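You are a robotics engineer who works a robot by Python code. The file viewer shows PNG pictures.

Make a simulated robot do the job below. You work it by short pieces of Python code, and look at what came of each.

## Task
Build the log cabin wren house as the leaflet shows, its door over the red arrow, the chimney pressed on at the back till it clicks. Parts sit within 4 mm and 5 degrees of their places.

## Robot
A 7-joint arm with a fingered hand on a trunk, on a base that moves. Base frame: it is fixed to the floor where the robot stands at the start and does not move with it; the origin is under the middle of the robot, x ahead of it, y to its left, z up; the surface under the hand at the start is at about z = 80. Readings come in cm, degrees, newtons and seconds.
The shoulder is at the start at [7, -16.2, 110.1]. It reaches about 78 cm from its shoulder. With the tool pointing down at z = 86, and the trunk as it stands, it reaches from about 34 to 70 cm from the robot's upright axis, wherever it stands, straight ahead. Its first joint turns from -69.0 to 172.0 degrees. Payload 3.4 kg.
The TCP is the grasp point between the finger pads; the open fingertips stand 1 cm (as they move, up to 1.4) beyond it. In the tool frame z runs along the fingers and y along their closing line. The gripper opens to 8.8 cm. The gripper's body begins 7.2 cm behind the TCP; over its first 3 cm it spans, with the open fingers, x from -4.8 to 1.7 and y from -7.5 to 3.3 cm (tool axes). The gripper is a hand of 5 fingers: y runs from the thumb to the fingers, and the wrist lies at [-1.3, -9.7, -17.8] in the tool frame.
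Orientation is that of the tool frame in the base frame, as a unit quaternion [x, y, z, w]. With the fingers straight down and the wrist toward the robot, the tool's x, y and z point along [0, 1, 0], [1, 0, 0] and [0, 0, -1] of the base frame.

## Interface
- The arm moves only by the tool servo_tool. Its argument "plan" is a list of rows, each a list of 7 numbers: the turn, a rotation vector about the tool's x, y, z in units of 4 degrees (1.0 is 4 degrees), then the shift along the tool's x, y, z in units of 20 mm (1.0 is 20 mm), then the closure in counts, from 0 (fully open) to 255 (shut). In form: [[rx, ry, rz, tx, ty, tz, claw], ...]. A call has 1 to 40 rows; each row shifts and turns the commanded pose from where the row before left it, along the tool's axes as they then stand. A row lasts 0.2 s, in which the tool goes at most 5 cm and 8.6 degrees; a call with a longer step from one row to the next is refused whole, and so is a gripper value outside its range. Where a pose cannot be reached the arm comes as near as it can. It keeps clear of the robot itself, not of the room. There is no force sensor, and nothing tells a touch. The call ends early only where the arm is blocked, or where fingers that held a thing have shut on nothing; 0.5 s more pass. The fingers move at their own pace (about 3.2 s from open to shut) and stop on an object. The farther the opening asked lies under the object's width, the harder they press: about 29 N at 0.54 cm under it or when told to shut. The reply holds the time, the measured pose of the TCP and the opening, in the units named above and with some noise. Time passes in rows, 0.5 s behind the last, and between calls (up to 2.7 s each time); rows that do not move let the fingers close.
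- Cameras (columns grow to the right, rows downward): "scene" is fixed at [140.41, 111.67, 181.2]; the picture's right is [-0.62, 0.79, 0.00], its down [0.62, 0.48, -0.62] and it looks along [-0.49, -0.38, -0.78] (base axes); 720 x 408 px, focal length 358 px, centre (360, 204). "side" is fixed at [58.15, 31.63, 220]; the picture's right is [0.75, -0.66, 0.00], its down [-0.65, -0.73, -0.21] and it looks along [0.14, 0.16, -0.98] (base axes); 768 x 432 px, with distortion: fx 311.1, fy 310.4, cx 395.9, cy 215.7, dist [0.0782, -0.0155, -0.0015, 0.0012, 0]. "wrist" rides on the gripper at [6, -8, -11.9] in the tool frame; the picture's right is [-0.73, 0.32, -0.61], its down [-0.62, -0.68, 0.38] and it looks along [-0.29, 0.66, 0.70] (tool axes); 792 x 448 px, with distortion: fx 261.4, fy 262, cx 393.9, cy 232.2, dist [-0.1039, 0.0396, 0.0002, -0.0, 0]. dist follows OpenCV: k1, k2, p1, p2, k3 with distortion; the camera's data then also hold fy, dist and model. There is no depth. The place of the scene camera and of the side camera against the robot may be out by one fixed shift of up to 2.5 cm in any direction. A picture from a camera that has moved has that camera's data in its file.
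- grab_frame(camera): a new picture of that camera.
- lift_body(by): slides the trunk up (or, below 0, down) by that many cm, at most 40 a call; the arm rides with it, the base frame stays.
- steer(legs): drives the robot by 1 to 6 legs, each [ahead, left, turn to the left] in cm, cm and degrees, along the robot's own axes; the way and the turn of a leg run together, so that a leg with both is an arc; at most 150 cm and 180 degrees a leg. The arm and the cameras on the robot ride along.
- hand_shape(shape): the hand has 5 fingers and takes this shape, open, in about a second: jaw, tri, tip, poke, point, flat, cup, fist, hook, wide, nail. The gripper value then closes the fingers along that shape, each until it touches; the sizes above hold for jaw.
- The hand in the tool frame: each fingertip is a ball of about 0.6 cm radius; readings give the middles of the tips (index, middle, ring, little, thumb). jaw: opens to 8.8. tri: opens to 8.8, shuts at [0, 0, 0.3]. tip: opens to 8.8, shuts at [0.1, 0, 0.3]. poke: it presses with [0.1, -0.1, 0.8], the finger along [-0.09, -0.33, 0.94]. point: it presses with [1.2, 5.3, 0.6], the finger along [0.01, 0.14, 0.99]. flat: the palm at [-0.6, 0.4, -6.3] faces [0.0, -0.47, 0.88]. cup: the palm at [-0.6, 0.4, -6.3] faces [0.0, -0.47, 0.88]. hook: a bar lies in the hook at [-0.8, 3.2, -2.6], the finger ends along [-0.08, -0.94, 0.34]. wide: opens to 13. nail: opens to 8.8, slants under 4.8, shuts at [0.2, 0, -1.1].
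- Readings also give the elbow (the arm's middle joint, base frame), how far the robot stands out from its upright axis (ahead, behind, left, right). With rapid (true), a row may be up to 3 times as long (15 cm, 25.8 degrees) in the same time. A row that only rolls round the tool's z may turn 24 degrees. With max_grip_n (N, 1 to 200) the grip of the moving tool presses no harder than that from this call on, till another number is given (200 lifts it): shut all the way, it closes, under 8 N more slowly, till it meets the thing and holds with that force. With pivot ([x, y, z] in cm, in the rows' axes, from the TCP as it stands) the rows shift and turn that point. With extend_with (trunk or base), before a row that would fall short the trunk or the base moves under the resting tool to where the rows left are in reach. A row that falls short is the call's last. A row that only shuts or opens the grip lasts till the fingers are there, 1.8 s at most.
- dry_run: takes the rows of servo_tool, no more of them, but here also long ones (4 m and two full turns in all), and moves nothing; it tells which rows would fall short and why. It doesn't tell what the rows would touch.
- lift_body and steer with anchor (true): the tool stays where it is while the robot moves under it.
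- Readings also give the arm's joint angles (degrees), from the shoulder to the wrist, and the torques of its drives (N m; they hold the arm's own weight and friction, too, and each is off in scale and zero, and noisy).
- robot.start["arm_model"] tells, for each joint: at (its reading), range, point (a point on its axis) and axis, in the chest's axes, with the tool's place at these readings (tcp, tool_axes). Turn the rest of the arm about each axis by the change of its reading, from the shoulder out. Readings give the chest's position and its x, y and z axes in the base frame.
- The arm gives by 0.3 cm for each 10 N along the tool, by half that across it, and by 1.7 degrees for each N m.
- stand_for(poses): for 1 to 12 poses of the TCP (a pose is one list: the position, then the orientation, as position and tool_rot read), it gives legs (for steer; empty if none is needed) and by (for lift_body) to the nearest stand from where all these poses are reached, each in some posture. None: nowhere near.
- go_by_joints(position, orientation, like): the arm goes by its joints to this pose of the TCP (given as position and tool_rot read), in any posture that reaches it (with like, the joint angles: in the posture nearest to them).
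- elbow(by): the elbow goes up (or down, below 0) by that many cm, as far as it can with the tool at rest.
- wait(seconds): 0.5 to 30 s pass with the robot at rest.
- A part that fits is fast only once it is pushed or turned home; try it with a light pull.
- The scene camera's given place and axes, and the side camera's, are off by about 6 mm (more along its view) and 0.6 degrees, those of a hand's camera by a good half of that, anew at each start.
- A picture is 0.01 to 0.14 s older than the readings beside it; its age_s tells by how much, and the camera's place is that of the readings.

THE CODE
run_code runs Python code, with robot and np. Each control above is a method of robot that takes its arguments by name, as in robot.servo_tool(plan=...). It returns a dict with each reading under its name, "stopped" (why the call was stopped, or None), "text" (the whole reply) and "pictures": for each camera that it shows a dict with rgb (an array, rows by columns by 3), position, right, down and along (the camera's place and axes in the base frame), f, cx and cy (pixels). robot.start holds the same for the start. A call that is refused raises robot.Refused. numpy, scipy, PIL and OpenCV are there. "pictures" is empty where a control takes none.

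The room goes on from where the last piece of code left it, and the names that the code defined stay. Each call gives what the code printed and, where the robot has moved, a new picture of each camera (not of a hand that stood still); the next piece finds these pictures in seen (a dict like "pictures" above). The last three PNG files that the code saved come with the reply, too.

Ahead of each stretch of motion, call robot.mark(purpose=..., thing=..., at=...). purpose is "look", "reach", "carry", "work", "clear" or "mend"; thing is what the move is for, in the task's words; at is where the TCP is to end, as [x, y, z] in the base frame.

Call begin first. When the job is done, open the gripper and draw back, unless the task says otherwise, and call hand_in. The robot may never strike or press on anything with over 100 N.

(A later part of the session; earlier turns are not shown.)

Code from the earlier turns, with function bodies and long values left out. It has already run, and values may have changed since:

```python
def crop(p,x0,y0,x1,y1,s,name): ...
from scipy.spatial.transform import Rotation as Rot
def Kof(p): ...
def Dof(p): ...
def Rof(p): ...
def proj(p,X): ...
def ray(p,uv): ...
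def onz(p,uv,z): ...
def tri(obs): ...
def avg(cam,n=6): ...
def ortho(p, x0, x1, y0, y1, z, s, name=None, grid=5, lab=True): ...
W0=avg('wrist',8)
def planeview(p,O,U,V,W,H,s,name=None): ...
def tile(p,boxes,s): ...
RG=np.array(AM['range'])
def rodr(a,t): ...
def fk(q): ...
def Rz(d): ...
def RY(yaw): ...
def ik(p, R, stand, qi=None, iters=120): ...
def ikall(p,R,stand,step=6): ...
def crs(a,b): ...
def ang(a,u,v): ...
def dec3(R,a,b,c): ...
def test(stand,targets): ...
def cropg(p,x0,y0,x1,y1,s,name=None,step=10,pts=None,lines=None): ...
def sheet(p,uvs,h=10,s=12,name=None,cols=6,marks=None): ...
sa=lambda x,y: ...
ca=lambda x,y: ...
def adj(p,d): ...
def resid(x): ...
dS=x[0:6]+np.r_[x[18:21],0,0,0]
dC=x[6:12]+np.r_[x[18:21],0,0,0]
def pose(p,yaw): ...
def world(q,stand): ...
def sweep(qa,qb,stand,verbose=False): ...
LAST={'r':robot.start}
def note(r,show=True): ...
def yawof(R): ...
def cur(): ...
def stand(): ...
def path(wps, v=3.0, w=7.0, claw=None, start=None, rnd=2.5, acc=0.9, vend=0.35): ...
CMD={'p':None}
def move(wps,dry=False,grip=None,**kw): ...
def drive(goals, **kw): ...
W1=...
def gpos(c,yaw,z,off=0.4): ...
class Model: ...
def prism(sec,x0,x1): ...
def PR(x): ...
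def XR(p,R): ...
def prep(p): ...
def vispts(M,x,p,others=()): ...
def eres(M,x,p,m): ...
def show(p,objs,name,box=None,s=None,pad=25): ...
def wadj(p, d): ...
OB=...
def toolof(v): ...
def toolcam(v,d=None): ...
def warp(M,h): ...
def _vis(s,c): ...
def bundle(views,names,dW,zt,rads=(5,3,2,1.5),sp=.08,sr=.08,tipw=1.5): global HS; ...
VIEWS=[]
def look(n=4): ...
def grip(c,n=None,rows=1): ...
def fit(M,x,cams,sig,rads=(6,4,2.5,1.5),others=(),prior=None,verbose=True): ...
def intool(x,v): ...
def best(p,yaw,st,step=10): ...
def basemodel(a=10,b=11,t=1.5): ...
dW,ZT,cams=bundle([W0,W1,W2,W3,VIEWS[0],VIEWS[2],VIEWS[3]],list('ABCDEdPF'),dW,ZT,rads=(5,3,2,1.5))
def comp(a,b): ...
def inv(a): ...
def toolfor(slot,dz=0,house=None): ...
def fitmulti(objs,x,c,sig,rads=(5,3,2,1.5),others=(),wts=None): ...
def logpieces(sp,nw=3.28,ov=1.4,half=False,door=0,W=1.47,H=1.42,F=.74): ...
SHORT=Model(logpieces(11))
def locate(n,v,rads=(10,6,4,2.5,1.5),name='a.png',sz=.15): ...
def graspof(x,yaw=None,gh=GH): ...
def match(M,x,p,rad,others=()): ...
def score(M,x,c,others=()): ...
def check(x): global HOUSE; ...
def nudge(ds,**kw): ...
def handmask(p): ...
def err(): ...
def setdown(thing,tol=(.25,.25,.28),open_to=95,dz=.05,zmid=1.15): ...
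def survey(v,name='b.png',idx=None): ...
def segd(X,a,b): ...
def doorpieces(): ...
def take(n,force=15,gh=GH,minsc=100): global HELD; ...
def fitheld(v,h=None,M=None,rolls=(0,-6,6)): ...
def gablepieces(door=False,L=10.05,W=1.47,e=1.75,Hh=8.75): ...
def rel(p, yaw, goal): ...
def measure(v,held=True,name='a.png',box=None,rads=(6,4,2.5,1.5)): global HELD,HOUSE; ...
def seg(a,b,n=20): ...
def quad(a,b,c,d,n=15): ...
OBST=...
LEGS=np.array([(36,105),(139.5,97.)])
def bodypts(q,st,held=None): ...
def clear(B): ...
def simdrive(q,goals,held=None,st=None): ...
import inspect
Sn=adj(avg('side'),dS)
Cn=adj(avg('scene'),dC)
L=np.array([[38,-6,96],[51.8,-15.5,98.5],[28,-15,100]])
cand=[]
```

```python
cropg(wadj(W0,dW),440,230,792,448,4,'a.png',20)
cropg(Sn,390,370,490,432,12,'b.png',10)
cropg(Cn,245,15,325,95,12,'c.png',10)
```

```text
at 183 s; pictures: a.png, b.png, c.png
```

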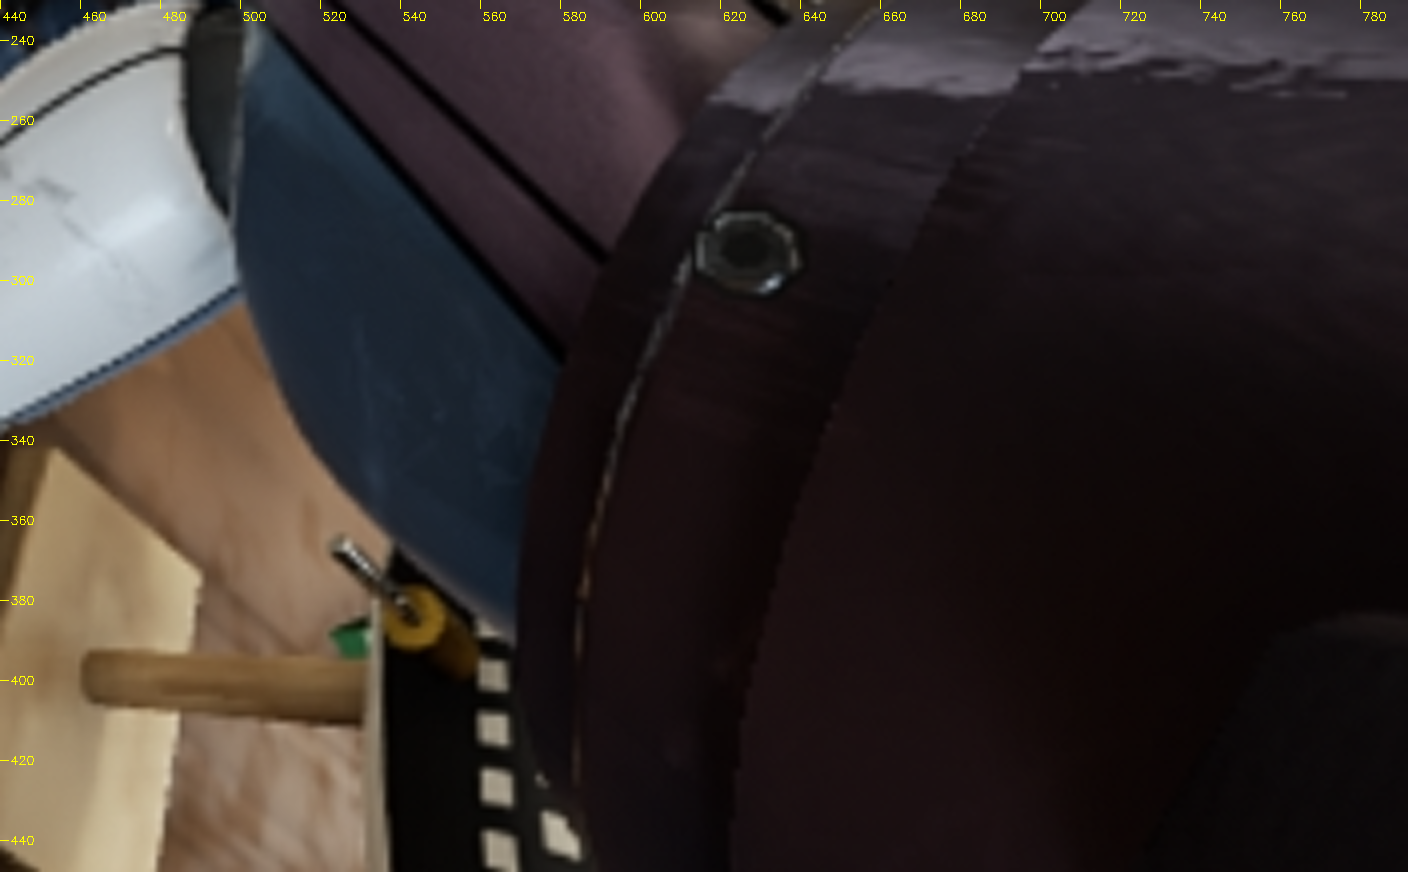

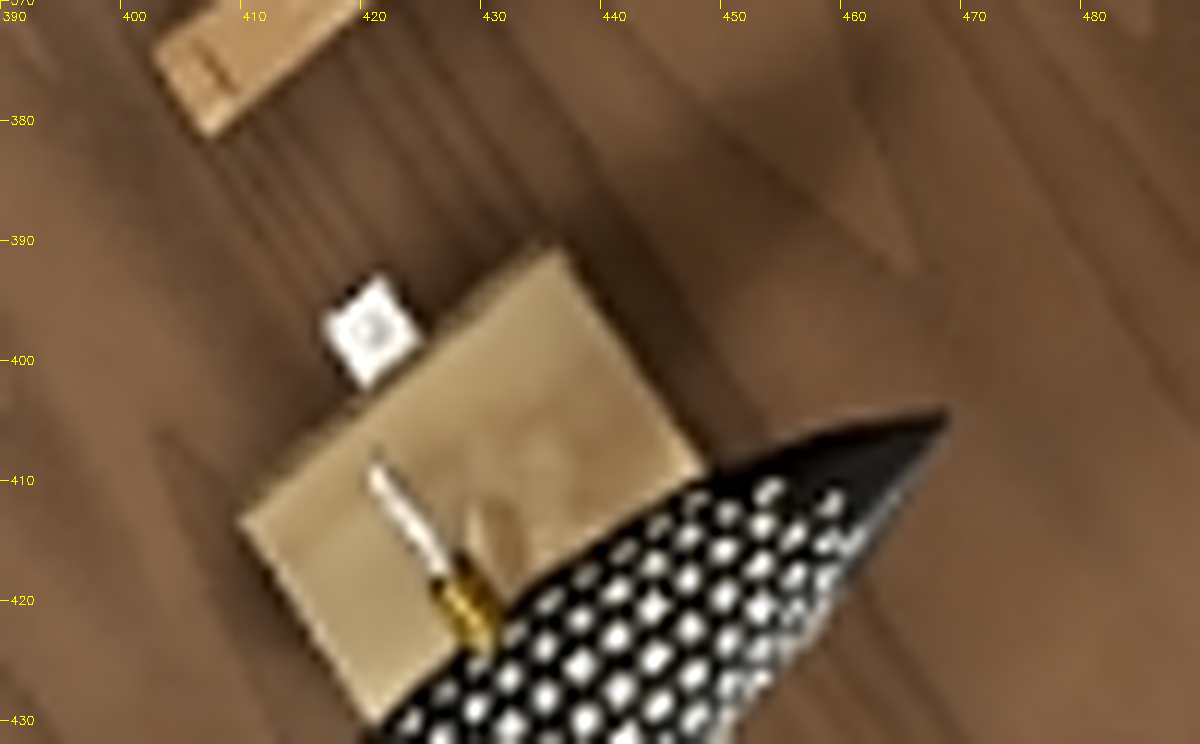

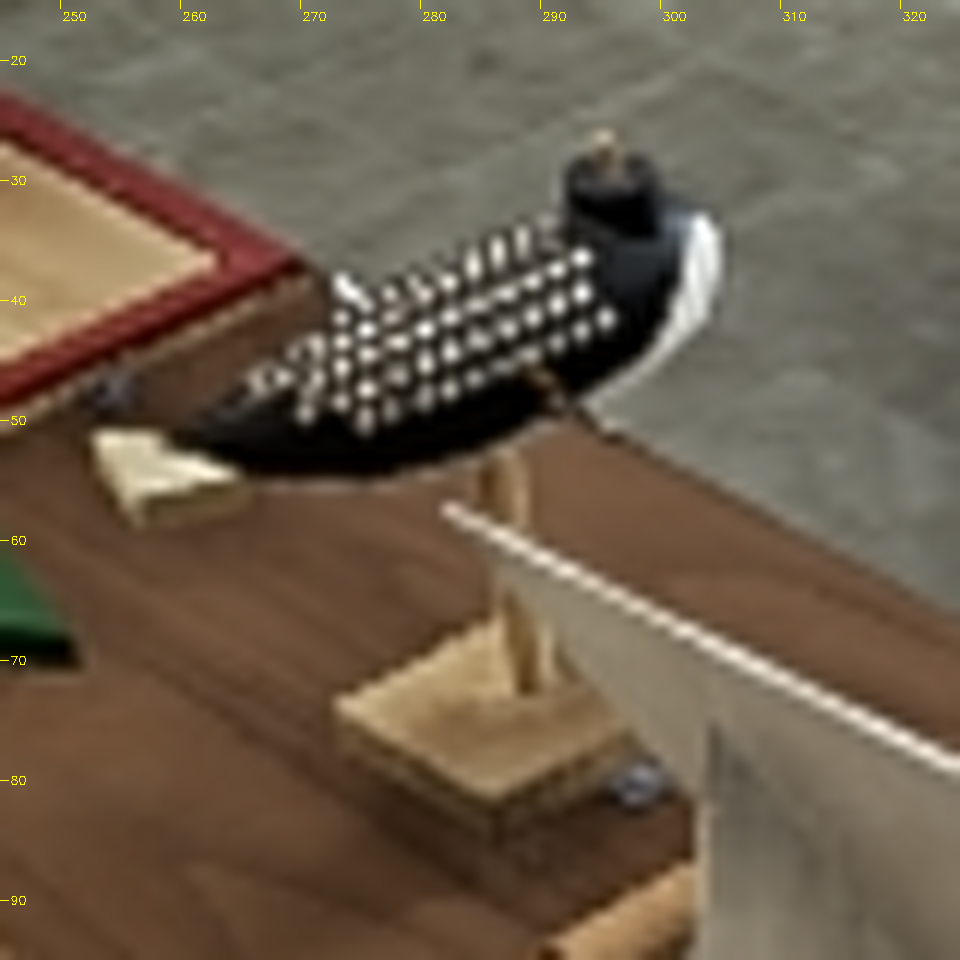

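```python
print('axle',tri([(Sn,(421,409)),(wadj(W0,dW),(524,365))]),tri([(Sn,(421,409)),(wadj(W0,dW),(524,365)),(Cn,(297,52))]))
print('sleeve',tri([(Sn,(427,418)),(wadj(W0,dW),(543,384.5)),(Cn,(292,48.5))]))
print('tail',tri([(Sn,(469,404.5)),(Cn,(258.5,51.5))]))
print('leaf top',tri([(Sn,(439,343)),(Cn,(282,57))]),onz(Sn,(402.5,357),80.3))
d=ray(Cn,(295,26))[0];o=np.array(Cn['position']);print('neck',o+d*(-15.7-o[1])/d[1])
P,Q=CMD['p'];q=np.array(LAST['r']['joint_angles']) if 'joint_angles' in LAST['r'] else None
print(LAST['r'].keys())
pts=np.array([P+Q@a for a in ([0,0,0],[6,-8,-11.9],[-1.3,-9.7,-17.8])])
cropg(Cn,430,70,560,170,10,'a.png',10,pts=proj(Cn,pts))
cropg(Sn,205,165,325,265,10,'b.png',10,pts=proj(Sn,pts))
```

```text
axle (array([38.28, -6.27, 96.  ]), array([0.13, 0.13])) (array([38.24, -6.2 , 95.89]), array([0.19, 0.15, 0.21]))
sleeve (array([37.86, -9.59, 96.08]), array([0.09, 0.02, 0.09]))
tail (array([ 51.93, -15.27,  98.74]), array([0.05, 0.05]))
leaf top (array([ 57.66,   7.06, 106.53]), array([0.03, 0.03])) [[42.39  7.42 80.3 ]]
neck [ 28.64 -15.7  101.  ]
dict_keys(['stopped', 'text', 'time', 'position', 'tool_rot', 'gripper_width', 'shape', 'fingertips', 'joint angles', 'joint torques', 'elbow', "joints allow a turn about the tool's z of", 'trunk travel left (down, up)', 'robot x, y, heading', 'stands out', 'chest position', 'chest axes', 'pictures'])
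at 183 s; pictures: a.png, b.png
```

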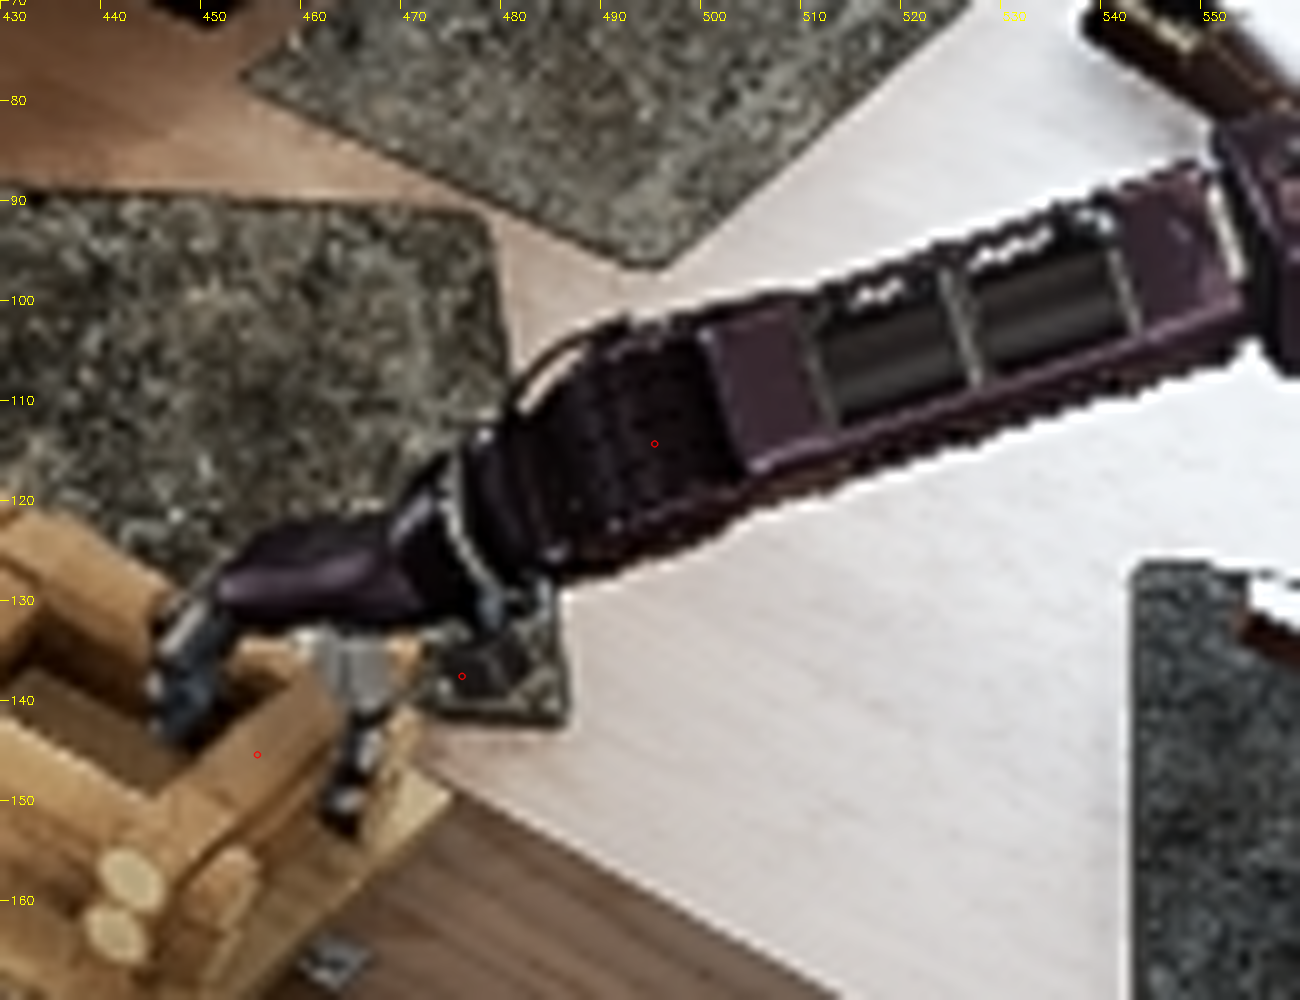

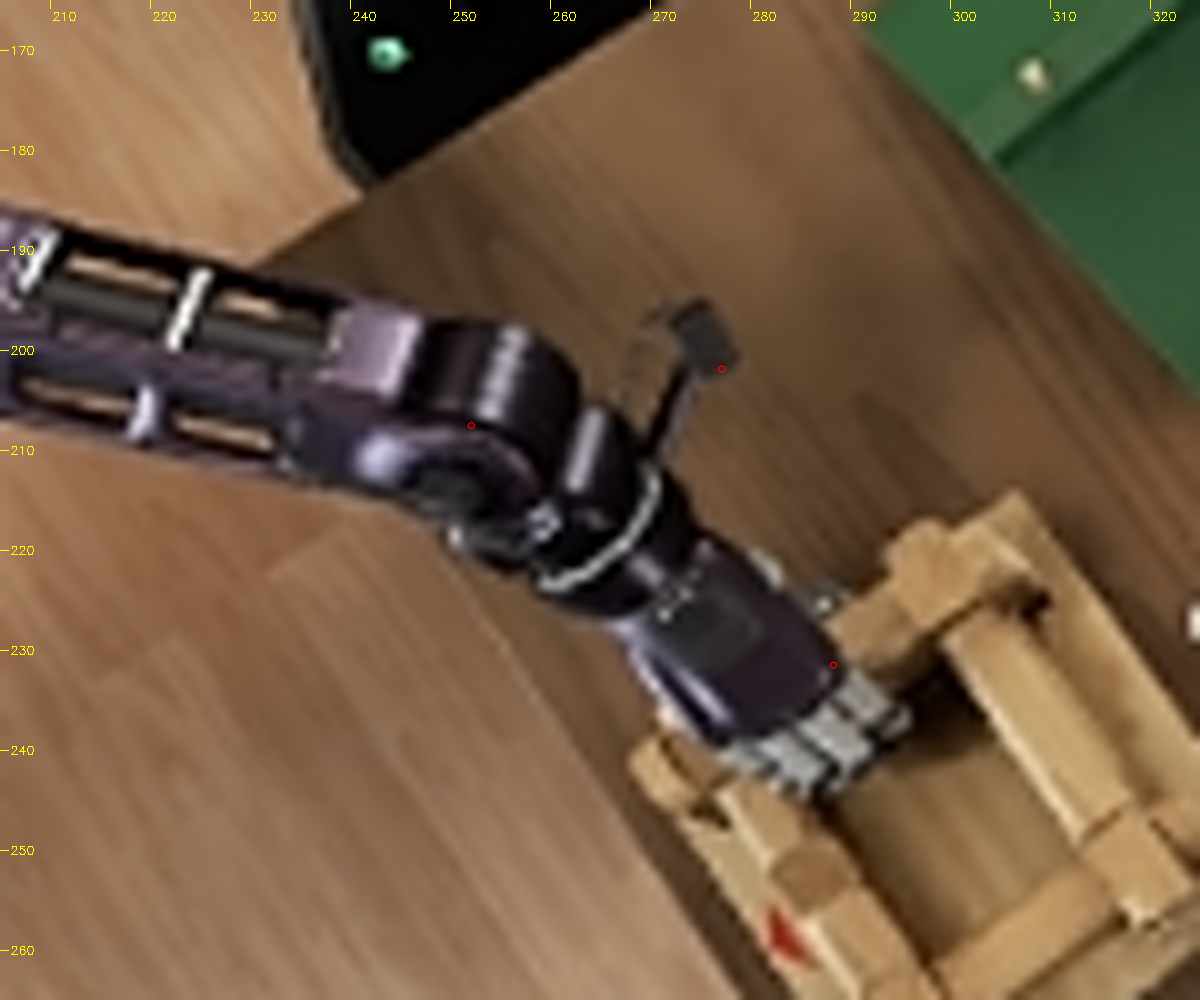

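```python
ax=lambda x:-15.27+(51.93-x)*.125
def ring(x,r,zc,rz): return np.array([[x,ax(x)+r*np.cos(t),zc+rz*np.sin(t)] for t in np.linspace(0,6.28,16)])
xs=np.arange(27,52.1,1.)
OBST['loon']=(np.vstack([ring(x,np.interp(x,[27,29,33,42,47,52],[1,2.6,3.3,3.2,2.1,.2]),np.interp(x,[27,42,52],[97,97,98.7]),np.interp(x,[27,30,42,47,52],[1.5,3.2,3.2,2,.2])) for x in xs]+[ring(31.4,1.5,z,.1) for z in (101,102,103)]),.1)
OBST['axle']=(seg([38.28,-6.2,96],[37.4,-13,96]),.25)
OBST['edge']=(seg([42.39,7.42,80.3],[57.66,7.06,106.5],60),.1)
OBST['house']=(quad([30,60,88],[48,60,88],[48,81,88],[30,81,88]),1.5)
def tiltR(yaw,tau=0,lam=0): return RY(yaw)@Rot.from_euler('xy',[tau,lam],degrees=True).as_matrix()
RC=tiltR(92,7);print(RC@[-1.3,-9.7,-17.8]); 
if (RC@[-1.3,-9.7,-17.8])[1]<-9.7: RC=tiltR(92,-7);print('neg',RC@[-1.3,-9.7,-17.8])
pC=np.array([47.7,.7,81.75])
qn=np.array(LAST['r']['joint angles']);print([ (round(a[1]),np.abs(a[2]-qn).max().round(1)) for a in ikall(*CMD['p'],stand(),4) if np.abs(a[2]-qn).max()<8]);print(RG)
for st in [(0,0,0,122.7),(0,8,0,122.7),(5,0,0,122.7),(5,8,0,122.7),(-3,0,10,122.7),(0,-6,15,122.7),(3,0,15,122.7),(8,5,0,122.7)]:
    print(st)
    for a in ikall(pC,RC,st,10):
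        if a[2][1]<100 and a[2][5]<0 and 60<a[1]<130 and a[2][4]>0:
            c=clear(bodypts(a[2],st));print('   m %.0f sw %d'%a[:2],a[2].round(),{k:round(c[k],1) for k in ('loon','axle','edge')})
```

```text
[ 1.56 -7.41 18.85]
[(100, np.float64(7.0)), (104, np.float64(2.7)), (108, np.float64(1.6)), (112, np.float64(5.9))]
[[ -66.  170.]
 [ -23.  147.]
 [-147.  147.]
 [   2.  144.]
 [-164.  164.]
 [ -81.   81.]
 [-172.  172.]]
(0, 0, 0, 122.7)
   m 21 sw 70 [ 54.  22. -75.  76.  80. -60. -48.] {'loon': np.float64(-2.0), 'axle': np.float64(0.5), 'edge': np.float64(2.1)}
   m 27 sw 80 [ 60.  23. -85.  76.  87. -54. -47.] {'loon': np.float64(-1.5), 'axle': np.float64(0.5), 'edge': np.float64(2.1)}
   m 34 sw 90 [ 66.  23. -96.  76.  94. -47. -47.] {'loon': np.float64(-0.8), 'axle': np.float64(0.5), 'edge': np.float64(2.1)}
   m 40 sw 100 [  72.   22. -107.   76.  103.  -41.  -49.] {'loon': np.float64(-0.1), 'axle': np.float64(0.5), 'edge': np.float64(2.1)}
   m 30 sw 110 [  77.   20. -117.   76.  113.  -34.  -52.] {'loon': np.float64(0.6), 'axle': np.float64(0.5), 'edge': np.float64(2.1)}
   m 20 sw 120 [  82.   17. -127.   76.  126.  -29.  -58.] {'loon': np.float64(0.9), 'axle': np.float64(0.5), 'edge': np.float64(2.1)}
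(0, 8, 0, 122.7)
   m 17 sw 70 [ 49.  32. -67.  79.  82. -64. -57.] {'loon': np.float64(-1.9), 'axle': np.float64(0.5), 'edge': np.float64(2.1)}
   m 24 sw 80 [ 56.  34. -79.  79.  89. -57. -57.] {'loon': np.float64(-1.2), 'axle': np.float64(0.5), 'edge': np.float64(2.1)}
   m 30 sw 90 [ 63.  34. -91.  79.  97. -51. -57.] {'loon': np.float64(-0.6), 'axle': np.float64(0.5), 'edge': np.float64(2.1)}
   m 37 sw 100 [  70.   33. -103.   79.  105.  -44.  -59.] {'loon': np.float64(0.1), 'axle': np.float64(0.5), 'edge': np.float64(2.1)}
   m 32 sw 110 [  76.   31. -115.   79.  115.  -38.  -62.] {'loon': np.float64(0.8), 'axle': np.float64(0.5), 'edge': np.float64(2.1)}
   m 21 sw 120 [  82.   29. -126.   79.  128.  -32.  -69.] {'loon': np.float64(1.1), 'axle': np.float64(0.5), 'edge': np.float64(2.1)}
(5, 0, 0, 122.7)
   m 21 sw 70 [ 50.  27. -76.  90.  73. -60. -38.] {'loon': np.float64(-2.5), 'axle': np.float64(0.5), 'edge': np.float64(2.1)}
   m 29 sw 80 [ 57.  28. -87.  90.  78. -52. -35.] {'loon': np.float64(-1.8), 'axle': np.float64(0.5), 'edge': np.float64(2.1)}
   m 36 sw 90 [ 65.  28. -98.  90.  83. -45. -34.] {'loon': np.float64(-1.0), 'axle': np.float64(0.5), 'edge': np.float64(2.1)}
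   m 38 sw 100 [  72.   27. -109.   90.   89.  -37.  -33.] {'loon': np.float64(-0.2), 'axle': np.float64(0.5), 'edge': np.float64(2.1)}
   m 28 sw 110 [  78.   24. -119.   90.   96.  -29.  -34.] {'loon': np.float64(0.5), 'axle': np.float64(0.5), 'edge': np.float64(2.1)}
   m 18 sw 120 [  84.   20. -129.   90.  106.  -22.  -37.] {'loon': np.float64(1.0), 'axle': np.float64(0.5), 'edge': np.float64(2.1)}
(5, 8, 0, 122.7)
   m 17 sw 70 [ 43.  38. -66.  93.  76. -64. -49.] {'loon': np.float64(-2.5), 'axle': np.float64(0.5), 'edge': np.float64(2.1)}
   m 25 sw 80 [ 52.  40. -78.  93.  82. -56. -47.] {'loon': np.float64(-1.7), 'axle': np.float64(0.5), 'edge': np.float64(2.1)}
   m 33 sw 90 [ 60.  40. -91.  93.  87. -48. -46.] {'loon': np.float64(-0.9), 'axle': np.float64(0.5), 'edge': np.float64(2.1)}
   m 41 sw 100 [  69.   39. -104.   93.   94.  -40.  -46.] {'loon': np.float64(-0.1), 'axle': np.float64(0.5), 'edge': np.float64(2.1)}
   m 30 sw 110 [  77.   37. -117.   93.  101.  -33.  -48.] {'loon': np.float64(0.6), 'axle': np.float64(0.5), 'edge': np.float64(2.1)}
   m 19 sw 120 [  84.   33. -128.   93.  112.  -25.  -52.] {'loon': np.float64(1.1), 'axle': np.float64(0.5), 'edge': np.float64(2.1)}
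(-3, 0, 10, 122.7)
   m 20 sw 70 [ 50.  32. -67.  75.  81. -61. -50.] {'loon': np.float64(-1.9), 'axle': np.float64(0.5), 'edge': np.float64(2.1)}
   m 27 sw 80 [ 56.  33. -78.  75.  88. -54. -49.] {'loon': np.float64(-1.4), 'axle': np.float64(0.5), 'edge': np.float64(2.1)}
   m 33 sw 90 [ 63.  34. -90.  75.  95. -48. -50.] {'loon': np.float64(-0.8), 'axle': np.float64(0.5), 'edge': np.float64(2.1)}
   m 40 sw 100 [  70.   33. -102.   75.  104.  -41.  -51.] {'loon': np.float64(-0.1), 'axle': np.float64(0.5), 'edge': np.float64(2.1)}
   m 33 sw 110 [  76.   31. -114.   75.  114.  -35.  -55.] {'loon': np.float64(0.6), 'axle': np.float64(0.5), 'edge': np.float64(2.1)}
   m 22 sw 120 [  82.   29. -125.   75.  127.  -29.  -61.] {'loon': np.float64(1.0), 'axle': np.float64(0.5), 'edge': np.float64(2.1)}
(0, -6, 15, 122.7)
   m 23 sw 70 [ 48.  33. -68.  84.  73. -58. -36.] {'loon': np.float64(-2.4), 'axle': np.float64(0.5), 'edge': np.float64(2.1)}
   m 30 sw 80 [ 55.  34. -80.  84.  79. -51. -34.] {'loon': np.float64(-1.7), 'axle': np.float64(0.5), 'edge': np.float64(2.1)}
   m 37 sw 90 [ 63.  35. -92.  84.  85. -44. -32.] {'loon': np.float64(-0.9), 'axle': np.float64(0.5), 'edge': np.float64(2.1)}
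   m 43 sw 100 [  70.   34. -104.   84.   92.  -37.  -32.] {'loon': np.float64(-0.2), 'axle': np.float64(0.5), 'edge': np.float64(2.1)}
   m 31 sw 110 [  77.   32. -116.   84.  100.  -29.  -33.] {'loon': np.float64(0.5), 'axle': np.float64(0.5), 'edge': np.float64(2.1)}
   m 20 sw 120 [  83.   29. -127.   84.  111.  -23.  -38.] {'loon': np.float64(0.9), 'axle': np.float64(0.5), 'edge': np.float64(2.1)}
(3, 0, 15, 122.7)
   m 21 sw 70 [ 38.  43. -60.  97.  71. -60. -37.] {'loon': np.float64(-2.6), 'axle': np.float64(0.5), 'edge': np.float64(2.1)}
   m 28 sw 80 [ 47.  45. -73.  97.  76. -53. -34.] {'loon': np.float64(-1.9), 'axle': np.float64(0.5), 'edge': np.float64(2.1)}
   m 36 sw 90 [ 56.  47. -87.  97.  80. -45. -32.] {'loon': np.float64(-1.0), 'axle': np.float64(0.5), 'edge': np.float64(2.1)}
   m 44 sw 100 [  66.   46. -102.   97.   85.  -37.  -30.] {'loon': np.float64(-0.2), 'axle': np.float64(0.5), 'edge': np.float64(2.1)}
   m 32 sw 110 [  76.   44. -115.   97.   90.  -29.  -30.] {'loon': np.float64(0.5), 'axle': np.float64(0.5), 'edge': np.float64(2.1)}
   m 19 sw 120 [  83.   40. -128.   97.   97.  -21.  -31.] {'loon': np.float64(1.0), 'axle': np.float64(0.5), 'edge': np.float64(2.1)}
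(8, 5, 0, 122.7)
   m 19 sw 70 [ 43.  37. -70. 100.  71. -62. -39.] {'loon': np.float64(-2.6), 'axle': np.float64(0.5), 'edge': np.float64(2.1)}
   m 27 sw 80 [ 52.  39. -82. 100.  75. -54. -36.] {'loon': np.float64(-1.9), 'axle': np.float64(0.5), 'edge': np.float64(2.1)}
   m 35 sw 90 [ 61.  39. -95. 100.  79. -46. -34.] {'loon': np.float64(-1.0), 'axle': np.float64(0.5), 'edge': np.float64(2.2)}
   m 39 sw 100 [  70.   37. -108.  100.   84.  -38.  -32.] {'loon': np.float64(-0.2), 'axle': np.float64(0.5), 'edge': np.float64(2.2)}
   m 28 sw 110 [  78.   35. -119.  100.   88.  -29.  -31.] {'loon': np.float64(0.5), 'axle': np.float64(0.5), 'edge': np.float64(2.1)}
   m 17 sw 120 [  84.   30. -130.  100.   95.  -21.  -32.] {'loon': np.float64(1.0), 'axle': np.float64(0.5), 'edge': np.float64(2.1)}
at 183 s; pictures: none, as the robot has not moved
```

```python
print(LAST['r']['trunk travel left (down, up)'])
RC=tiltR(93,-9);pC=np.array([47.9,.7,81.8])
for Z in (122.7,130,136):
 for st in [(0,10,0),(5,20,0),(10,20,0),(5,28,0),(10,30,0),(15,30,0),(12,36,0),(-6,14,0)]:
    st=st+(Z,);o=[]
    for a in ikall(pC,RC,st,10):
        if a[2][1]<100 and a[2][5]<0 and a[1] in (90,110) and a[2][4]>0:
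            c=clear(bodypts(a[2],st));o.append(('m %.0f sw %d'%a[:2],a[2].round().tolist(),[float(round(c[k],1)) for k in ('loon','axle','edge')]))
    print(st,o)
```

```text
[-71.3, 22.7]
(0, 10, 0, 122.7) [('m 30 sw 90', [57.0, 38.0, -85.0, 71.0, 121.0, -51.0, -85.0], [-4.4, 2.3, 3.0]), ('m 19 sw 110', [71.0, 37.0, -111.0, 71.0, 145.0, -42.0, -97.0], [-3.9, 2.3, 3.0])]
(5, 20, 0, 122.7) [('m 22 sw 90', [45.0, 53.0, -71.0, 78.0, 119.0, -59.0, -92.0], [-3.9, 2.3, 3.0]), ('m 24 sw 110', [65.0, 54.0, -103.0, 78.0, 140.0, -48.0, -103.0], [-3.7, 2.3, 3.0])]
(10, 20, 0, 122.7) [('m 25 sw 90', [33.0, 59.0, -62.0, 91.0, 113.0, -56.0, -87.0], [-4.2, 2.3, 3.0]), ('m 31 sw 110', [60.0, 61.0, -100.0, 91.0, 133.0, -43.0, -98.0], [-3.8, 2.3, 3.0])]
(5, 28, 0, 122.7) [('m 10 sw 90', [42.0, 55.0, -63.0, 66.0, 121.0, -71.0, -104.0], [-3.4, 2.2, 3.0]), ('m 19 sw 110', [60.0, 57.0, -95.0, 66.0, 141.0, -62.0, -112.0], [-3.0, 2.3, 3.0])]
(10, 30, 0, 122.7) [('m 10 sw 90', [26.0, 62.0, -48.0, 76.0, 118.0, -71.0, -103.0], [-3.4, 2.1, 3.0]), ('m 21 sw 110', [50.0, 66.0, -86.0, 76.0, 136.0, -60.0, -112.0], [-3.0, 2.3, 3.0])]
(15, 30, 0, 122.7) [('m 11 sw 90', [6.0, 65.0, -29.0, 88.0, 113.0, -70.0, -101.0], [-3.5, 2.0, 3.0]), ('m 24 sw 110', [33.0, 73.0, -71.0, 88.0, 131.0, -57.0, -110.0], [-3.2, 2.3, 3.0])]
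(12, 36, 0, 122.7) [('m 2 sw 90', [21.0, 63.0, -39.0, 68.0, 118.0, -79.0, -112.0], [-2.8, 2.1, 3.0]), ('m 11 sw 110', [42.0, 69.0, -76.0, 68.0, 136.0, -70.0, -120.0], [-2.5, 2.3, 3.0])]
(-6, 14, 0, 122.7) [('m 14 sw 90', [61.0, 28.0, -85.0, 39.0, 130.0, -67.0, -102.0], [-3.5, 2.3, 3.0]), ('m 12 sw 110', [68.0, 27.0, -107.0, 39.0, 152.0, -62.0, -108.0], [-3.3, 2.3, 3.0])]
(0, 10, 0, 130) [('m 28 sw 90', [51.0, 29.0, -85.0, 51.0, 127.0, -53.0, -101.0], [-3.7, 2.3, 3.0]), ('m 13 sw 110', [60.0, 28.0, -108.0, 51.0, 151.0, -46.0, -110.0], [-3.4, 2.3, 3.0])]
(5, 20, 0, 130) [('m 22 sw 90', [40.0, 44.0, -71.0, 61.0, 121.0, -59.0, -105.0], [-3.4, 2.3, 3.0]), ('m 21 sw 110', [53.0, 45.0, -98.0, 61.0, 143.0, -51.0, -114.0], [-3.1, 2.3, 3.0])]
(10, 20, 0, 130) [('m 26 sw 90', [30.0, 51.0, -63.0, 76.0, 114.0, -55.0, -100.0], [-3.7, 2.3, 3.0]), ('m 28 sw 110', [48.0, 53.0, -94.0, 76.0, 136.0, -44.0, -110.0], [-3.3, 2.3, 3.0])]
(5, 28, 0, 130) [('m 9 sw 90', [40.0, 44.0, -65.0, 45.0, 122.0, -72.0, -118.0], [-2.5, 2.3, 3.0]), ('m 15 sw 110', [50.0, 46.0, -90.0, 45.0, 143.0, -66.0, -124.0], [-2.4, 2.3, 3.0])]
(10, 30, 0, 130) [('m 10 sw 90', [27.0, 52.0, -53.0, 59.0, 117.0, -71.0, -115.0], [-2.7, 2.3, 3.0]), ('m 19 sw 110', [41.0, 56.0, -82.0, 59.0, 137.0, -62.0, -122.0], [-2.4, 2.3, 3.0])]
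(15, 30, 0, 130) [('m 12 sw 90', [11.0, 56.0, -38.0, 72.0, 112.0, -69.0, -112.0], [-2.9, 2.3, 3.0]), ('m 23 sw 110', [28.0, 63.0, -70.0, 72.0, 131.0, -58.0, -119.0], [-2.7, 2.3, 3.0])]
(12, 36, 0, 130) [('m 2 sw 90', [26.0, 53.0, -46.0, 47.0, 117.0, -79.0, -125.0], [-2.4, 2.3, 3.0]), ('m 8 sw 110', [37.0, 56.0, -74.0, 47.0, 136.0, -73.0, -130.0], [-2.4, 2.3, 3.0])]
(-6, 14, 0, 130) []
(0, 10, 0, 136) []
(5, 20, 0, 136) [('m 18 sw 90', [40.0, 32.0, -72.0, 37.0, 126.0, -63.0, -121.0], [-2.5, 2.3, 3.0]), ('m 16 sw 110', [46.0, 33.0, -95.0, 37.0, 148.0, -58.0, -126.0], [-2.4, 2.3, 3.0])]
(10, 20, 0, 136) [('m 25 sw 90', [30.0, 42.0, -66.0, 58.0, 119.0, -56.0, -113.0], [-3.0, 2.3, 3.0]), ('m 23 sw 110', [41.0, 43.0, -92.0, 58.0, 141.0, -48.0, -121.0], [-2.8, 2.3, 3.0])]
(5, 28, 0, 136) []
(10, 30, 0, 136) [('m 7 sw 90', [32.0, 39.0, -58.0, 31.0, 120.0, -74.0, -131.0], [-2.4, 2.3, 3.0]), ('m 12 sw 110', [38.0, 41.0, -81.0, 31.0, 141.0, -69.0, -135.0], [-2.4, 2.3, 3.0])]
(15, 30, 0, 136) [('m 12 sw 90', [17.0, 47.0, -45.0, 53.0, 114.0, -69.0, -124.0], [-2.4, 2.3, 3.0]), ('m 20 sw 110', [28.0, 51.0, -71.0, 53.0, 134.0, -61.0, -130.0], [-2.4, 2.3, 3.0])]
(12, 36, 0, 136) []
(-6, 14, 0, 136) []
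at 183 s; pictures: none, as the robot has not moved
```

```python
RC=tiltR(94,9);pC=np.array([47.9,.7,81.8])
for Z in (122.7,130,136):
 for st in [(0,10,0),(5,20,0),(10,20,0),(5,28,0),(10,30,0),(15,30,0),(12,36,0),(-6,14,0)]:
    st=st+(Z,);o=[]
    for a in ikall(pC,RC,st,10):
        if a[2][1]<100 and a[2][5]<0 and a[1] in (90,110) and a[2][4]>0:
            c=clear(bodypts(a[2],st));o.append(('m %.0f sw %d'%a[:2],a[2].round().tolist(),[float(round(c[k],1)) for k in ('loon','axle','edge')]))
    print(st,o)
```

```text
(0, 10, 0, 122.7) [('m 27 sw 90', [63.0, 35.0, -90.0, 78.0, 96.0, -54.0, -60.0], [0.1, 0.9, 2.0]), ('m 33 sw 110', [77.0, 33.0, -114.0, 78.0, 115.0, -41.0, -65.0], [1.5, 0.9, 2.0])]
(5, 20, 0, 122.7) [('m 23 sw 90', [52.0, 53.0, -78.0, 89.0, 94.0, -58.0, -68.0], [0.3, 0.9, 2.0]), ('m 37 sw 110', [73.0, 52.0, -110.0, 89.0, 110.0, -43.0, -72.0], [1.7, 0.9, 2.0])]
(10, 20, 0, 122.7) [('m 24 sw 90', [43.0, 59.0, -73.0, 102.0, 88.0, -57.0, -61.0], [0.0, 0.9, 2.0]), ('m 37 sw 110', [71.0, 58.0, -110.0, 102.0, 100.0, -40.0, -63.0], [1.6, 0.9, 2.0])]
(5, 28, 0, 122.7) [('m 17 sw 90', [46.0, 58.0, -68.0, 81.0, 99.0, -64.0, -83.0], [0.3, 0.9, 2.0]), ('m 30 sw 110', [69.0, 59.0, -104.0, 81.0, 117.0, -51.0, -88.0], [1.7, 0.9, 2.0])]
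(10, 30, 0, 122.7) [('m 16 sw 90', [30.0, 64.0, -53.0, 91.0, 96.0, -65.0, -82.0], [0.2, 0.9, 2.0]), ('m 31 sw 110', [62.0, 68.0, -98.0, 91.0, 111.0, -50.0, -87.0], [1.7, 0.9, 2.0])]
(15, 30, 0, 122.7) [('m 16 sw 90', [9.0, 68.0, -34.0, 102.0, 91.0, -65.0, -80.0], [-0.0, 0.9, 2.0]), ('m 33 sw 110', [48.0, 75.0, -86.0, 102.0, 103.0, -48.0, -82.0], [1.7, 0.9, 2.0])]
(12, 36, 0, 122.7) [('m 11 sw 90', [18.0, 67.0, -38.0, 86.0, 98.0, -70.0, -93.0], [1.5, 0.9, 2.0]), ('m 25 sw 110', [50.0, 73.0, -84.0, 86.0, 114.0, -56.0, -98.0], [1.7, 0.9, 2.0])]
(-6, 14, 0, 122.7) [('m 20 sw 90', [65.0, 29.0, -88.0, 54.0, 107.0, -61.0, -80.0], [0.6, 0.9, 2.0]), ('m 29 sw 110', [74.0, 27.0, -110.0, 54.0, 128.0, -52.0, -85.0], [1.7, 0.9, 2.0])]
(0, 10, 0, 130) [('m 32 sw 90', [56.0, 28.0, -90.0, 63.0, 99.0, -49.0, -72.0], [1.4, 0.9, 2.0]), ('m 34 sw 110', [66.0, 27.0, -113.0, 63.0, 120.0, -39.0, -77.0], [1.7, 0.9, 2.0])]
(5, 20, 0, 130) [('m 28 sw 90', [45.0, 45.0, -78.0, 76.0, 95.0, -53.0, -78.0], [1.6, 0.9, 2.0]), ('m 41 sw 110', [61.0, 45.0, -105.0, 76.0, 113.0, -40.0, -82.0], [1.7, 0.9, 2.0])]
(10, 20, 0, 130) [('m 30 sw 90', [37.0, 52.0, -72.0, 89.0, 87.0, -51.0, -71.0], [1.2, 0.9, 2.0]), ('m 43 sw 110', [58.0, 52.0, -104.0, 89.0, 101.0, -36.0, -72.0], [1.7, 0.9, 2.0])]
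(5, 28, 0, 130) [('m 21 sw 90', [41.0, 49.0, -68.0, 66.0, 100.0, -60.0, -93.0], [1.7, 0.9, 2.0]), ('m 32 sw 110', [56.0, 51.0, -97.0, 66.0, 118.0, -49.0, -98.0], [1.7, 0.9, 2.0])]
(10, 30, 0, 130) [('m 21 sw 90', [27.0, 56.0, -56.0, 78.0, 94.0, -60.0, -92.0], [1.7, 0.9, 2.0]), ('m 34 sw 110', [48.0, 60.0, -90.0, 78.0, 112.0, -47.0, -95.0], [1.7, 0.9, 2.0])]
(15, 30, 0, 130) [('m 21 sw 90', [11.0, 60.0, -42.0, 89.0, 89.0, -60.0, -88.0], [1.7, 0.9, 2.0]), ('m 36 sw 110', [36.0, 66.0, -79.0, 89.0, 103.0, -45.0, -90.0], [1.7, 0.9, 2.0])]
(12, 36, 0, 130) [('m 15 sw 90', [19.0, 58.0, -44.0, 72.0, 96.0, -66.0, -103.0], [1.7, 0.9, 2.0]), ('m 27 sw 110', [39.0, 64.0, -78.0, 72.0, 114.0, -54.0, -106.0], [1.7, 0.9, 2.0])]
(-6, 14, 0, 130) [('m 20 sw 90', [59.0, 15.0, -88.0, 25.0, 114.0, -61.0, -99.0], [1.7, 0.9, 2.0]), ('m 23 sw 110', [63.0, 15.0, -108.0, 25.0, 135.0, -57.0, -102.0], [1.7, 0.9, 2.0])]
(0, 10, 0, 136) [('m 34 sw 90', [51.0, 19.0, -90.0, 42.0, 108.0, -47.0, -88.0], [1.7, 0.9, 2.0]), ('m 34 sw 110', [57.0, 18.0, -111.0, 42.0, 130.0, -41.0, -93.0], [1.7, 0.9, 2.0])]
(5, 20, 0, 136) [('m 31 sw 90', [41.0, 37.0, -78.0, 59.0, 99.0, -50.0, -90.0], [1.7, 0.9, 2.0]), ('m 41 sw 110', [53.0, 37.0, -102.0, 59.0, 120.0, -40.0, -95.0], [1.7, 0.9, 2.0])]
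(10, 20, 0, 136) [('m 34 sw 90', [33.0, 44.0, -73.0, 74.0, 90.0, -47.0, -81.0], [1.7, 0.9, 2.0]), ('m 46 sw 110', [49.0, 45.0, -101.0, 74.0, 107.0, -34.0, -84.0], [1.7, 0.9, 2.0])]
(5, 28, 0, 136) [('m 23 sw 90', [39.0, 40.0, -69.0, 47.0, 104.0, -58.0, -106.0], [1.7, 0.9, 2.0]), ('m 31 sw 110', [48.0, 41.0, -94.0, 47.0, 124.0, -50.0, -111.0], [1.7, 0.9, 2.0])]
(10, 30, 0, 136) [('m 24 sw 90', [27.0, 48.0, -59.0, 62.0, 97.0, -57.0, -102.0], [1.7, 0.9, 2.0]), ('m 34 sw 110', [41.0, 51.0, -87.0, 62.0, 116.0, -47.0, -106.0], [1.7, 0.9, 2.0])]
(15, 30, 0, 136) [('m 25 sw 90', [14.0, 52.0, -47.0, 74.0, 90.0, -56.0, -98.0], [1.7, 0.9, 2.0]), ('m 38 sw 110', [31.0, 57.0, -78.0, 74.0, 107.0, -43.0, -100.0], [1.7, 0.9, 2.0])]
(12, 36, 0, 136) [('m 18 sw 90', [23.0, 50.0, -49.0, 54.0, 98.0, -63.0, -114.0], [1.7, 0.9, 2.0]), ('m 28 sw 110', [35.0, 53.0, -77.0, 54.0, 118.0, -53.0, -117.0], [1.7, 0.9, 2.0])]
(-6, 14, 0, 136) []
at 183 s; pictures: none, as the robot has not moved
```

```python
SC=(8,22,0);st=stand();Z=st[3]+10
ph,yh=rel([44,-.3,100],94,SC);print(ph,yh)
b=best(ph,tiltR(yh,9),(st[0],st[1],st[2],Z));print(b)
for G in ([(10,139,-30),(-2,100,0),SC],[(14,139,-45),(0,108,-20),SC],[(8,138,-50),(0,100,-25),SC]):
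    simdrive(b[2],G,None,(st[0],st[1],st[2],Z))
print(LEGS,LAST['r']['stands out'],onz(Sn,[(152,297),(110,285),(88,243),(190,290)],0))
pS=np.array([39.7,63.5,87.9])
for s in [(0,85,0),(0,75,0),(2,80,0),(5,85,0)]: print(s,best(pS,tiltR(91,5),s+(Z,)),best(pS+[-3,0,12],tiltR(91,5),s+(Z,))[:3])
```

```text
[ 29.5  107.18 100.  ] 2.8425512069011063
(np.float64(26.4141348216355), np.int64(110), array([  91.28,   69.29, -120.59,  114.19,  105.36,  -46.54,  -62.65]), array([  7.97, 123.42, 131.4 ]))
{'leaf1': 4.9, 'roof': 22.2, 'house': 8.9, 'loon': 6.5, 'axle': 6.6, 'edge': 5.1, 'leg': 6.3} extent [-2. 22.] [ 50. 147.]
{'leaf1': 5.3, 'house': 9.0, 'loon': 6.5, 'axle': 6.6, 'edge': 5.4, 'leg': 4.6} extent [-1. 22.] [ 51. 145.]
{'leaf1': 5.3, 'house': 9.5, 'loon': 6.5, 'axle': 6.6, 'edge': 5.4, 'leg': 4.9} extent [-1. 22.] [ 50. 145.]
[[ 36.  105. ]
 [139.5  97. ]] [71.6, 26.1, 26.1, 33.6] [[-64.36 131.25  -0.  ]
 [-79.39 155.28   0.  ]
 [-75.36 188.62   0.  ]
 [-44.44 119.08   0.  ]]
(0, 85, 0) (np.float64(41.07288753018976), np.int64(110), array([  60.96,   56.72, -102.49,   88.17,  112.6 ,  -39.93,  -80.34]), array([ 23.5 ,  44.58, 122.66])) (np.float64(28.69536134188924), np.int64(100), array([ 67.07,  71.35, -91.73, 112.19, 103.31, -52.3 , -61.75]))
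(0, 75, 0) (np.float64(43.273391383333596), np.int64(100), array([ 58.99,  46.67, -99.45,  94.22,  93.14, -37.73, -54.58]), array([ 26.63,  38.34, 120.18])) (np.float64(25.68879633947232), np.int64(90), array([ 61.76,  57.96, -85.09, 118.31,  86.62, -53.39, -37.09]))
(2, 80, 0) (np.float64(39.862664807712065), np.int64(100), array([ 51.86,  55.07, -91.33,  96.8 ,  94.39, -41.14, -62.66]), array([ 24.66,  40.18, 120.14])) (np.float64(23.431246002846194), np.int64(90), array([ 49.86,  66.93, -72.58, 120.57,  89.74, -56.64, -46.45]))
(5, 85, 0) (np.float64(43.751335071183505), np.int64(110), array([ 54.1 ,  63.43, -98.  ,  99.42, 102.08, -37.25, -72.84]), array([ 24.95,  42.51, 122.65])) (np.float64(21.318665383542537), np.int64(100), array([ 51.73,  78.1 , -78.77, 122.68,  96.69, -51.64, -57.4 ]))
at 183 s; pictures: none, as the robot has not moved
```

```python
robot.mark(purpose='clear',thing='short log',at=(CMD['p'][0]+[0,0,10]).tolist())
note(robot.lift_body(by=10));CMD['p']=None
robot.mark(purpose='reach',thing='short log',at=pC.tolist())
ph,yh=rel([44,-.3,100],94,SC)
r=move([(ph,tiltR(yh,9))],v=4,w=8.3)
if not r['stopped']:
    r=drive([(10,139,-35),(-2,100,-10),SC]);print(r['stopped'])
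    v=look();x=locate('C',v)
```

```text
t 184.5 stop None pos [39.78, 77.53, 97.69] yaw -89.65 ztilt [1.03 0.46] w 5.53 
   q [80.6, 23.4, -110.9, 61.9, 59.4, -38.6, 60.5] tq [18.19, 0.49, 6.26, 0.05, -0.41, 0.17, -0.01] 
   elbow [25.91, 107.51, 127.19] base [53.05, 142.99, -91.0] chest [52.49, 142.64, 132.68]
t 187.9 stop None pos [29.39, 106.94, 100.12] yaw 2.78 ztilt [-8.72 -0.21] w 5.53 
   q [88.1, 69.2, -117.3, 113.3, 104.8, -47.3, -62.7] tq [8.88, 0.09, 6.5, 1.26, 0.13, 0.17, -0.02] 
   elbow [7.95, 123.37, 131.52] base [53.05, 142.99, -91.0] chest [52.33, 142.84, 133.12]
legs [[-16.4, -41.1, 56.2], [3.9, -40.9, 25.0], [16.8, -76.9, 10.0]]
t 197.8 stop None pos [45.98, 1.32, 100.21] yaw 95.18 ztilt [ 0.73 -8.66] w 5.53 
   q [88.1, 69.0, -117.1, 113.2, 105.0, -47.5, -63.2] tq [8.84, 0.69, 6.71, 0.98, 0.3, 0.11, -0.12] 
   elbow [30.49, -20.62, 131.31] base [9.38, 23.27, 0.7] chest [9.44, 23.09, 133.17]
None
view 61 tool [ 45.98   1.43 100.11] yaw 95.36 tilt [ 0.62 -8.89]
fit [46.67  0.64 81.45 -4.48 -0.    0.  ] sd [0.02 0.02 0.07 0.15 0.05 0.05] n [260] rms 0.24
in tool [  -0.69    2.07   18.56 -170.28   -1.31 -171.14]
at 198 s; pictures: scene, wrist, side, a.png
```

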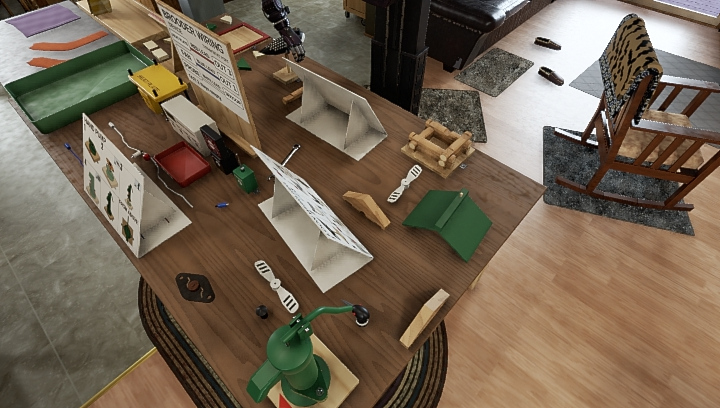

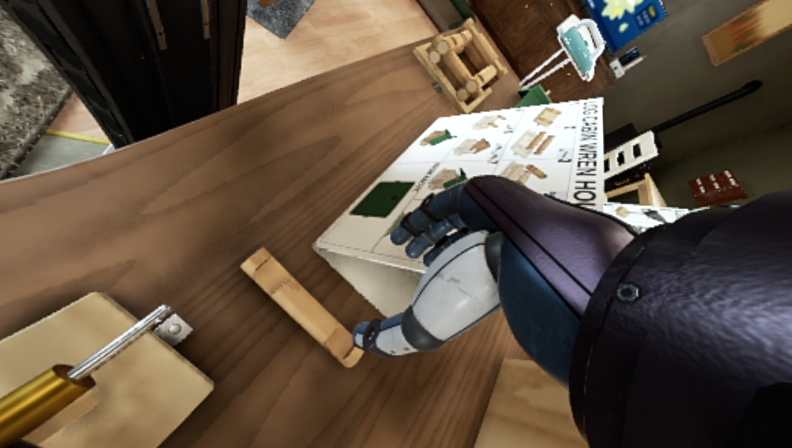

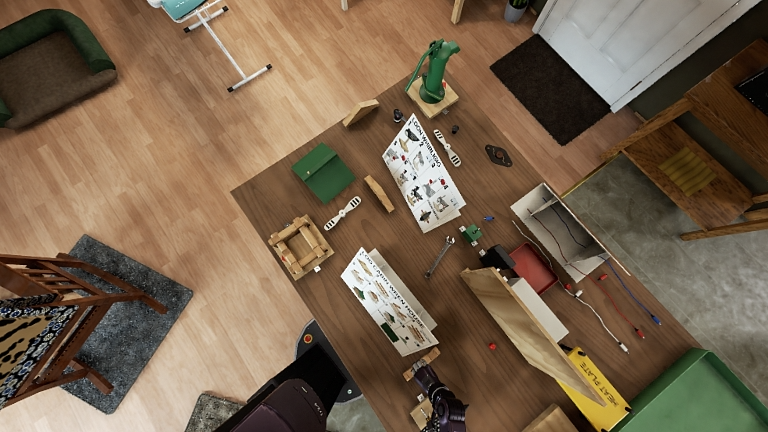

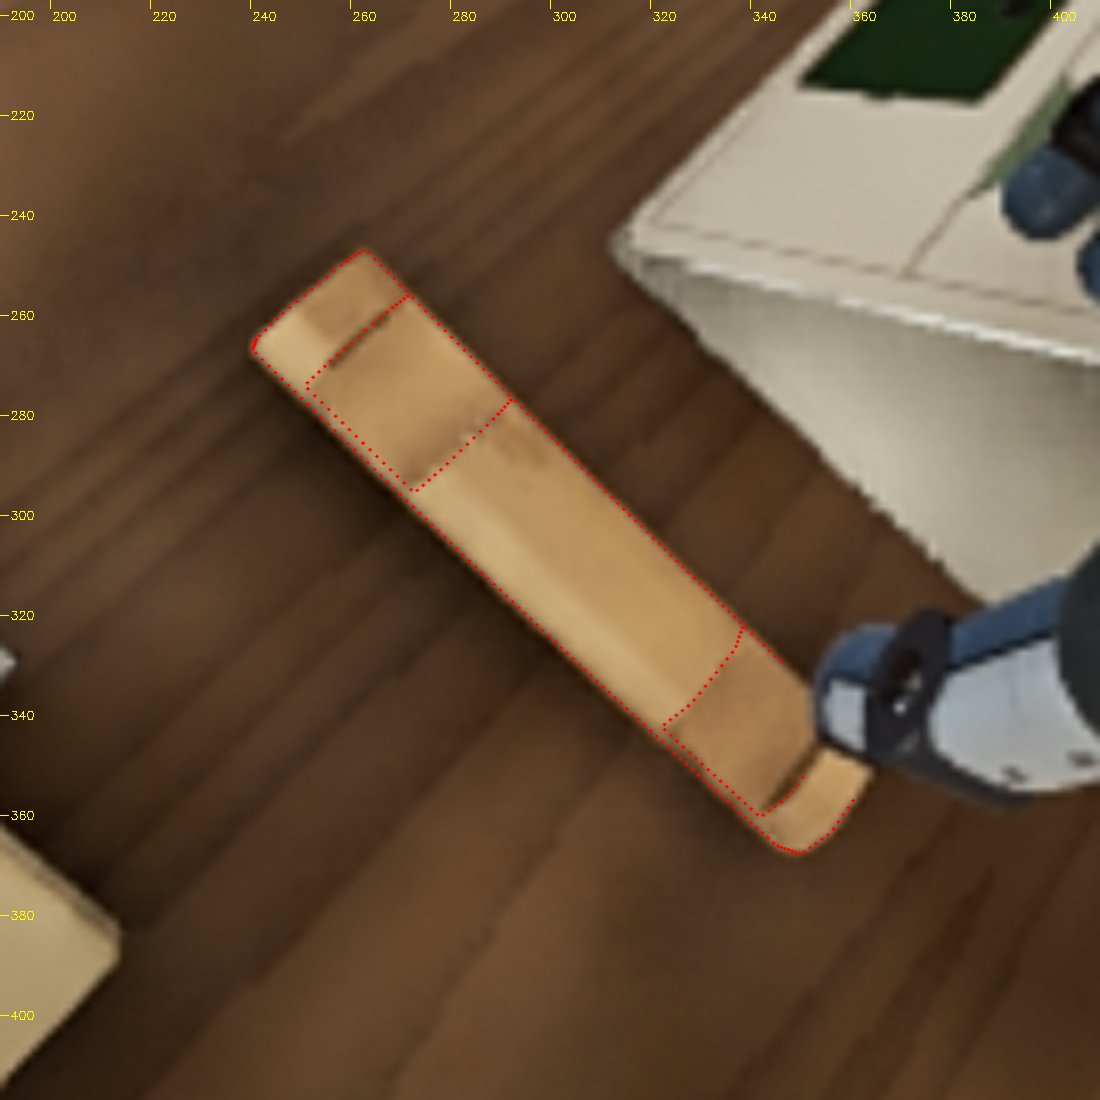

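```python
print('axle',tri([(Sn,(421,409)),(wadj(W0,dW),(524,365)),(wadj(VIEWS[61],dW),(167,309))]))
x=OB['C'][1];RC=tiltR(93,8.5);pC=x[:3]+Rz(x[3])@[1.15,.2,0];pC[2]=81.8
for dz,dy in ((0,0),(2.5,0),(7,-.3)):
    b=[a for a in ikall(pC+[0,dy,dz],RC,stand(),5) if a[1]==105 and a[2][5]<0 and a[2][4]>0 and a[2][1]<100][0];c=clear(bodypts(b[2],stand()));print([round(c[k],1) for k in ('loon','axle','edge')])
robot.mark(purpose='reach',thing='short log',at=pC.tolist())
r=move([(pC+[0,-.3,9],RC),(pC+[0,0,2.5],RC),(pC,RC)],v=2,rnd=1.2,acc=.6)
v=look();x=fit(SHORT,x,wadj(v,dW),[2,2,.15,5,.05,.05]);h=XR(*intool(x,v));print(h);show(wadj(v,dW),[(SHORT,x)],'a.png')
```

```text
axle (array([38.25, -6.33, 95.97]), array([0.09, 0.18, 0.1 ]))
[np.float64(1.7), np.float64(0.7), np.float64(2.0)]
[np.float64(1.9), np.float64(1.5), np.float64(1.6)]
[np.float64(3.5), np.float64(5.1), np.float64(1.8)]
t 200.4 stop None pos [47.79, 0.75, 81.94] yaw 92.65 ztilt [ 0.31 -8.45] w 5.53 
   q [57.9, 50.9, -110.6, 78.8, 117.9, -32.6, -88.9] tq [10.4, 3.93, 5.38, 0.82, 0.22, -0.06, -0.13] 
   elbow [34.48, -14.77, 120.82] base [9.38, 23.28, 0.7] chest [9.46, 23.04, 133.16]
view 62 tool [48.04  0.87 81.95] yaw 92.70 tilt [ 0.37 -8.45]
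fit [46.89  0.71 81.59 -4.57 -0.01 -0.  ] sd [0.01 0.01 0.02 0.07 0.05 0.05] n [230] rms 0.33
[   1.15   -0.06    0.37 -172.81   -1.03 -171.58]
at 200 s; pictures: scene, wrist, side, a.png
```

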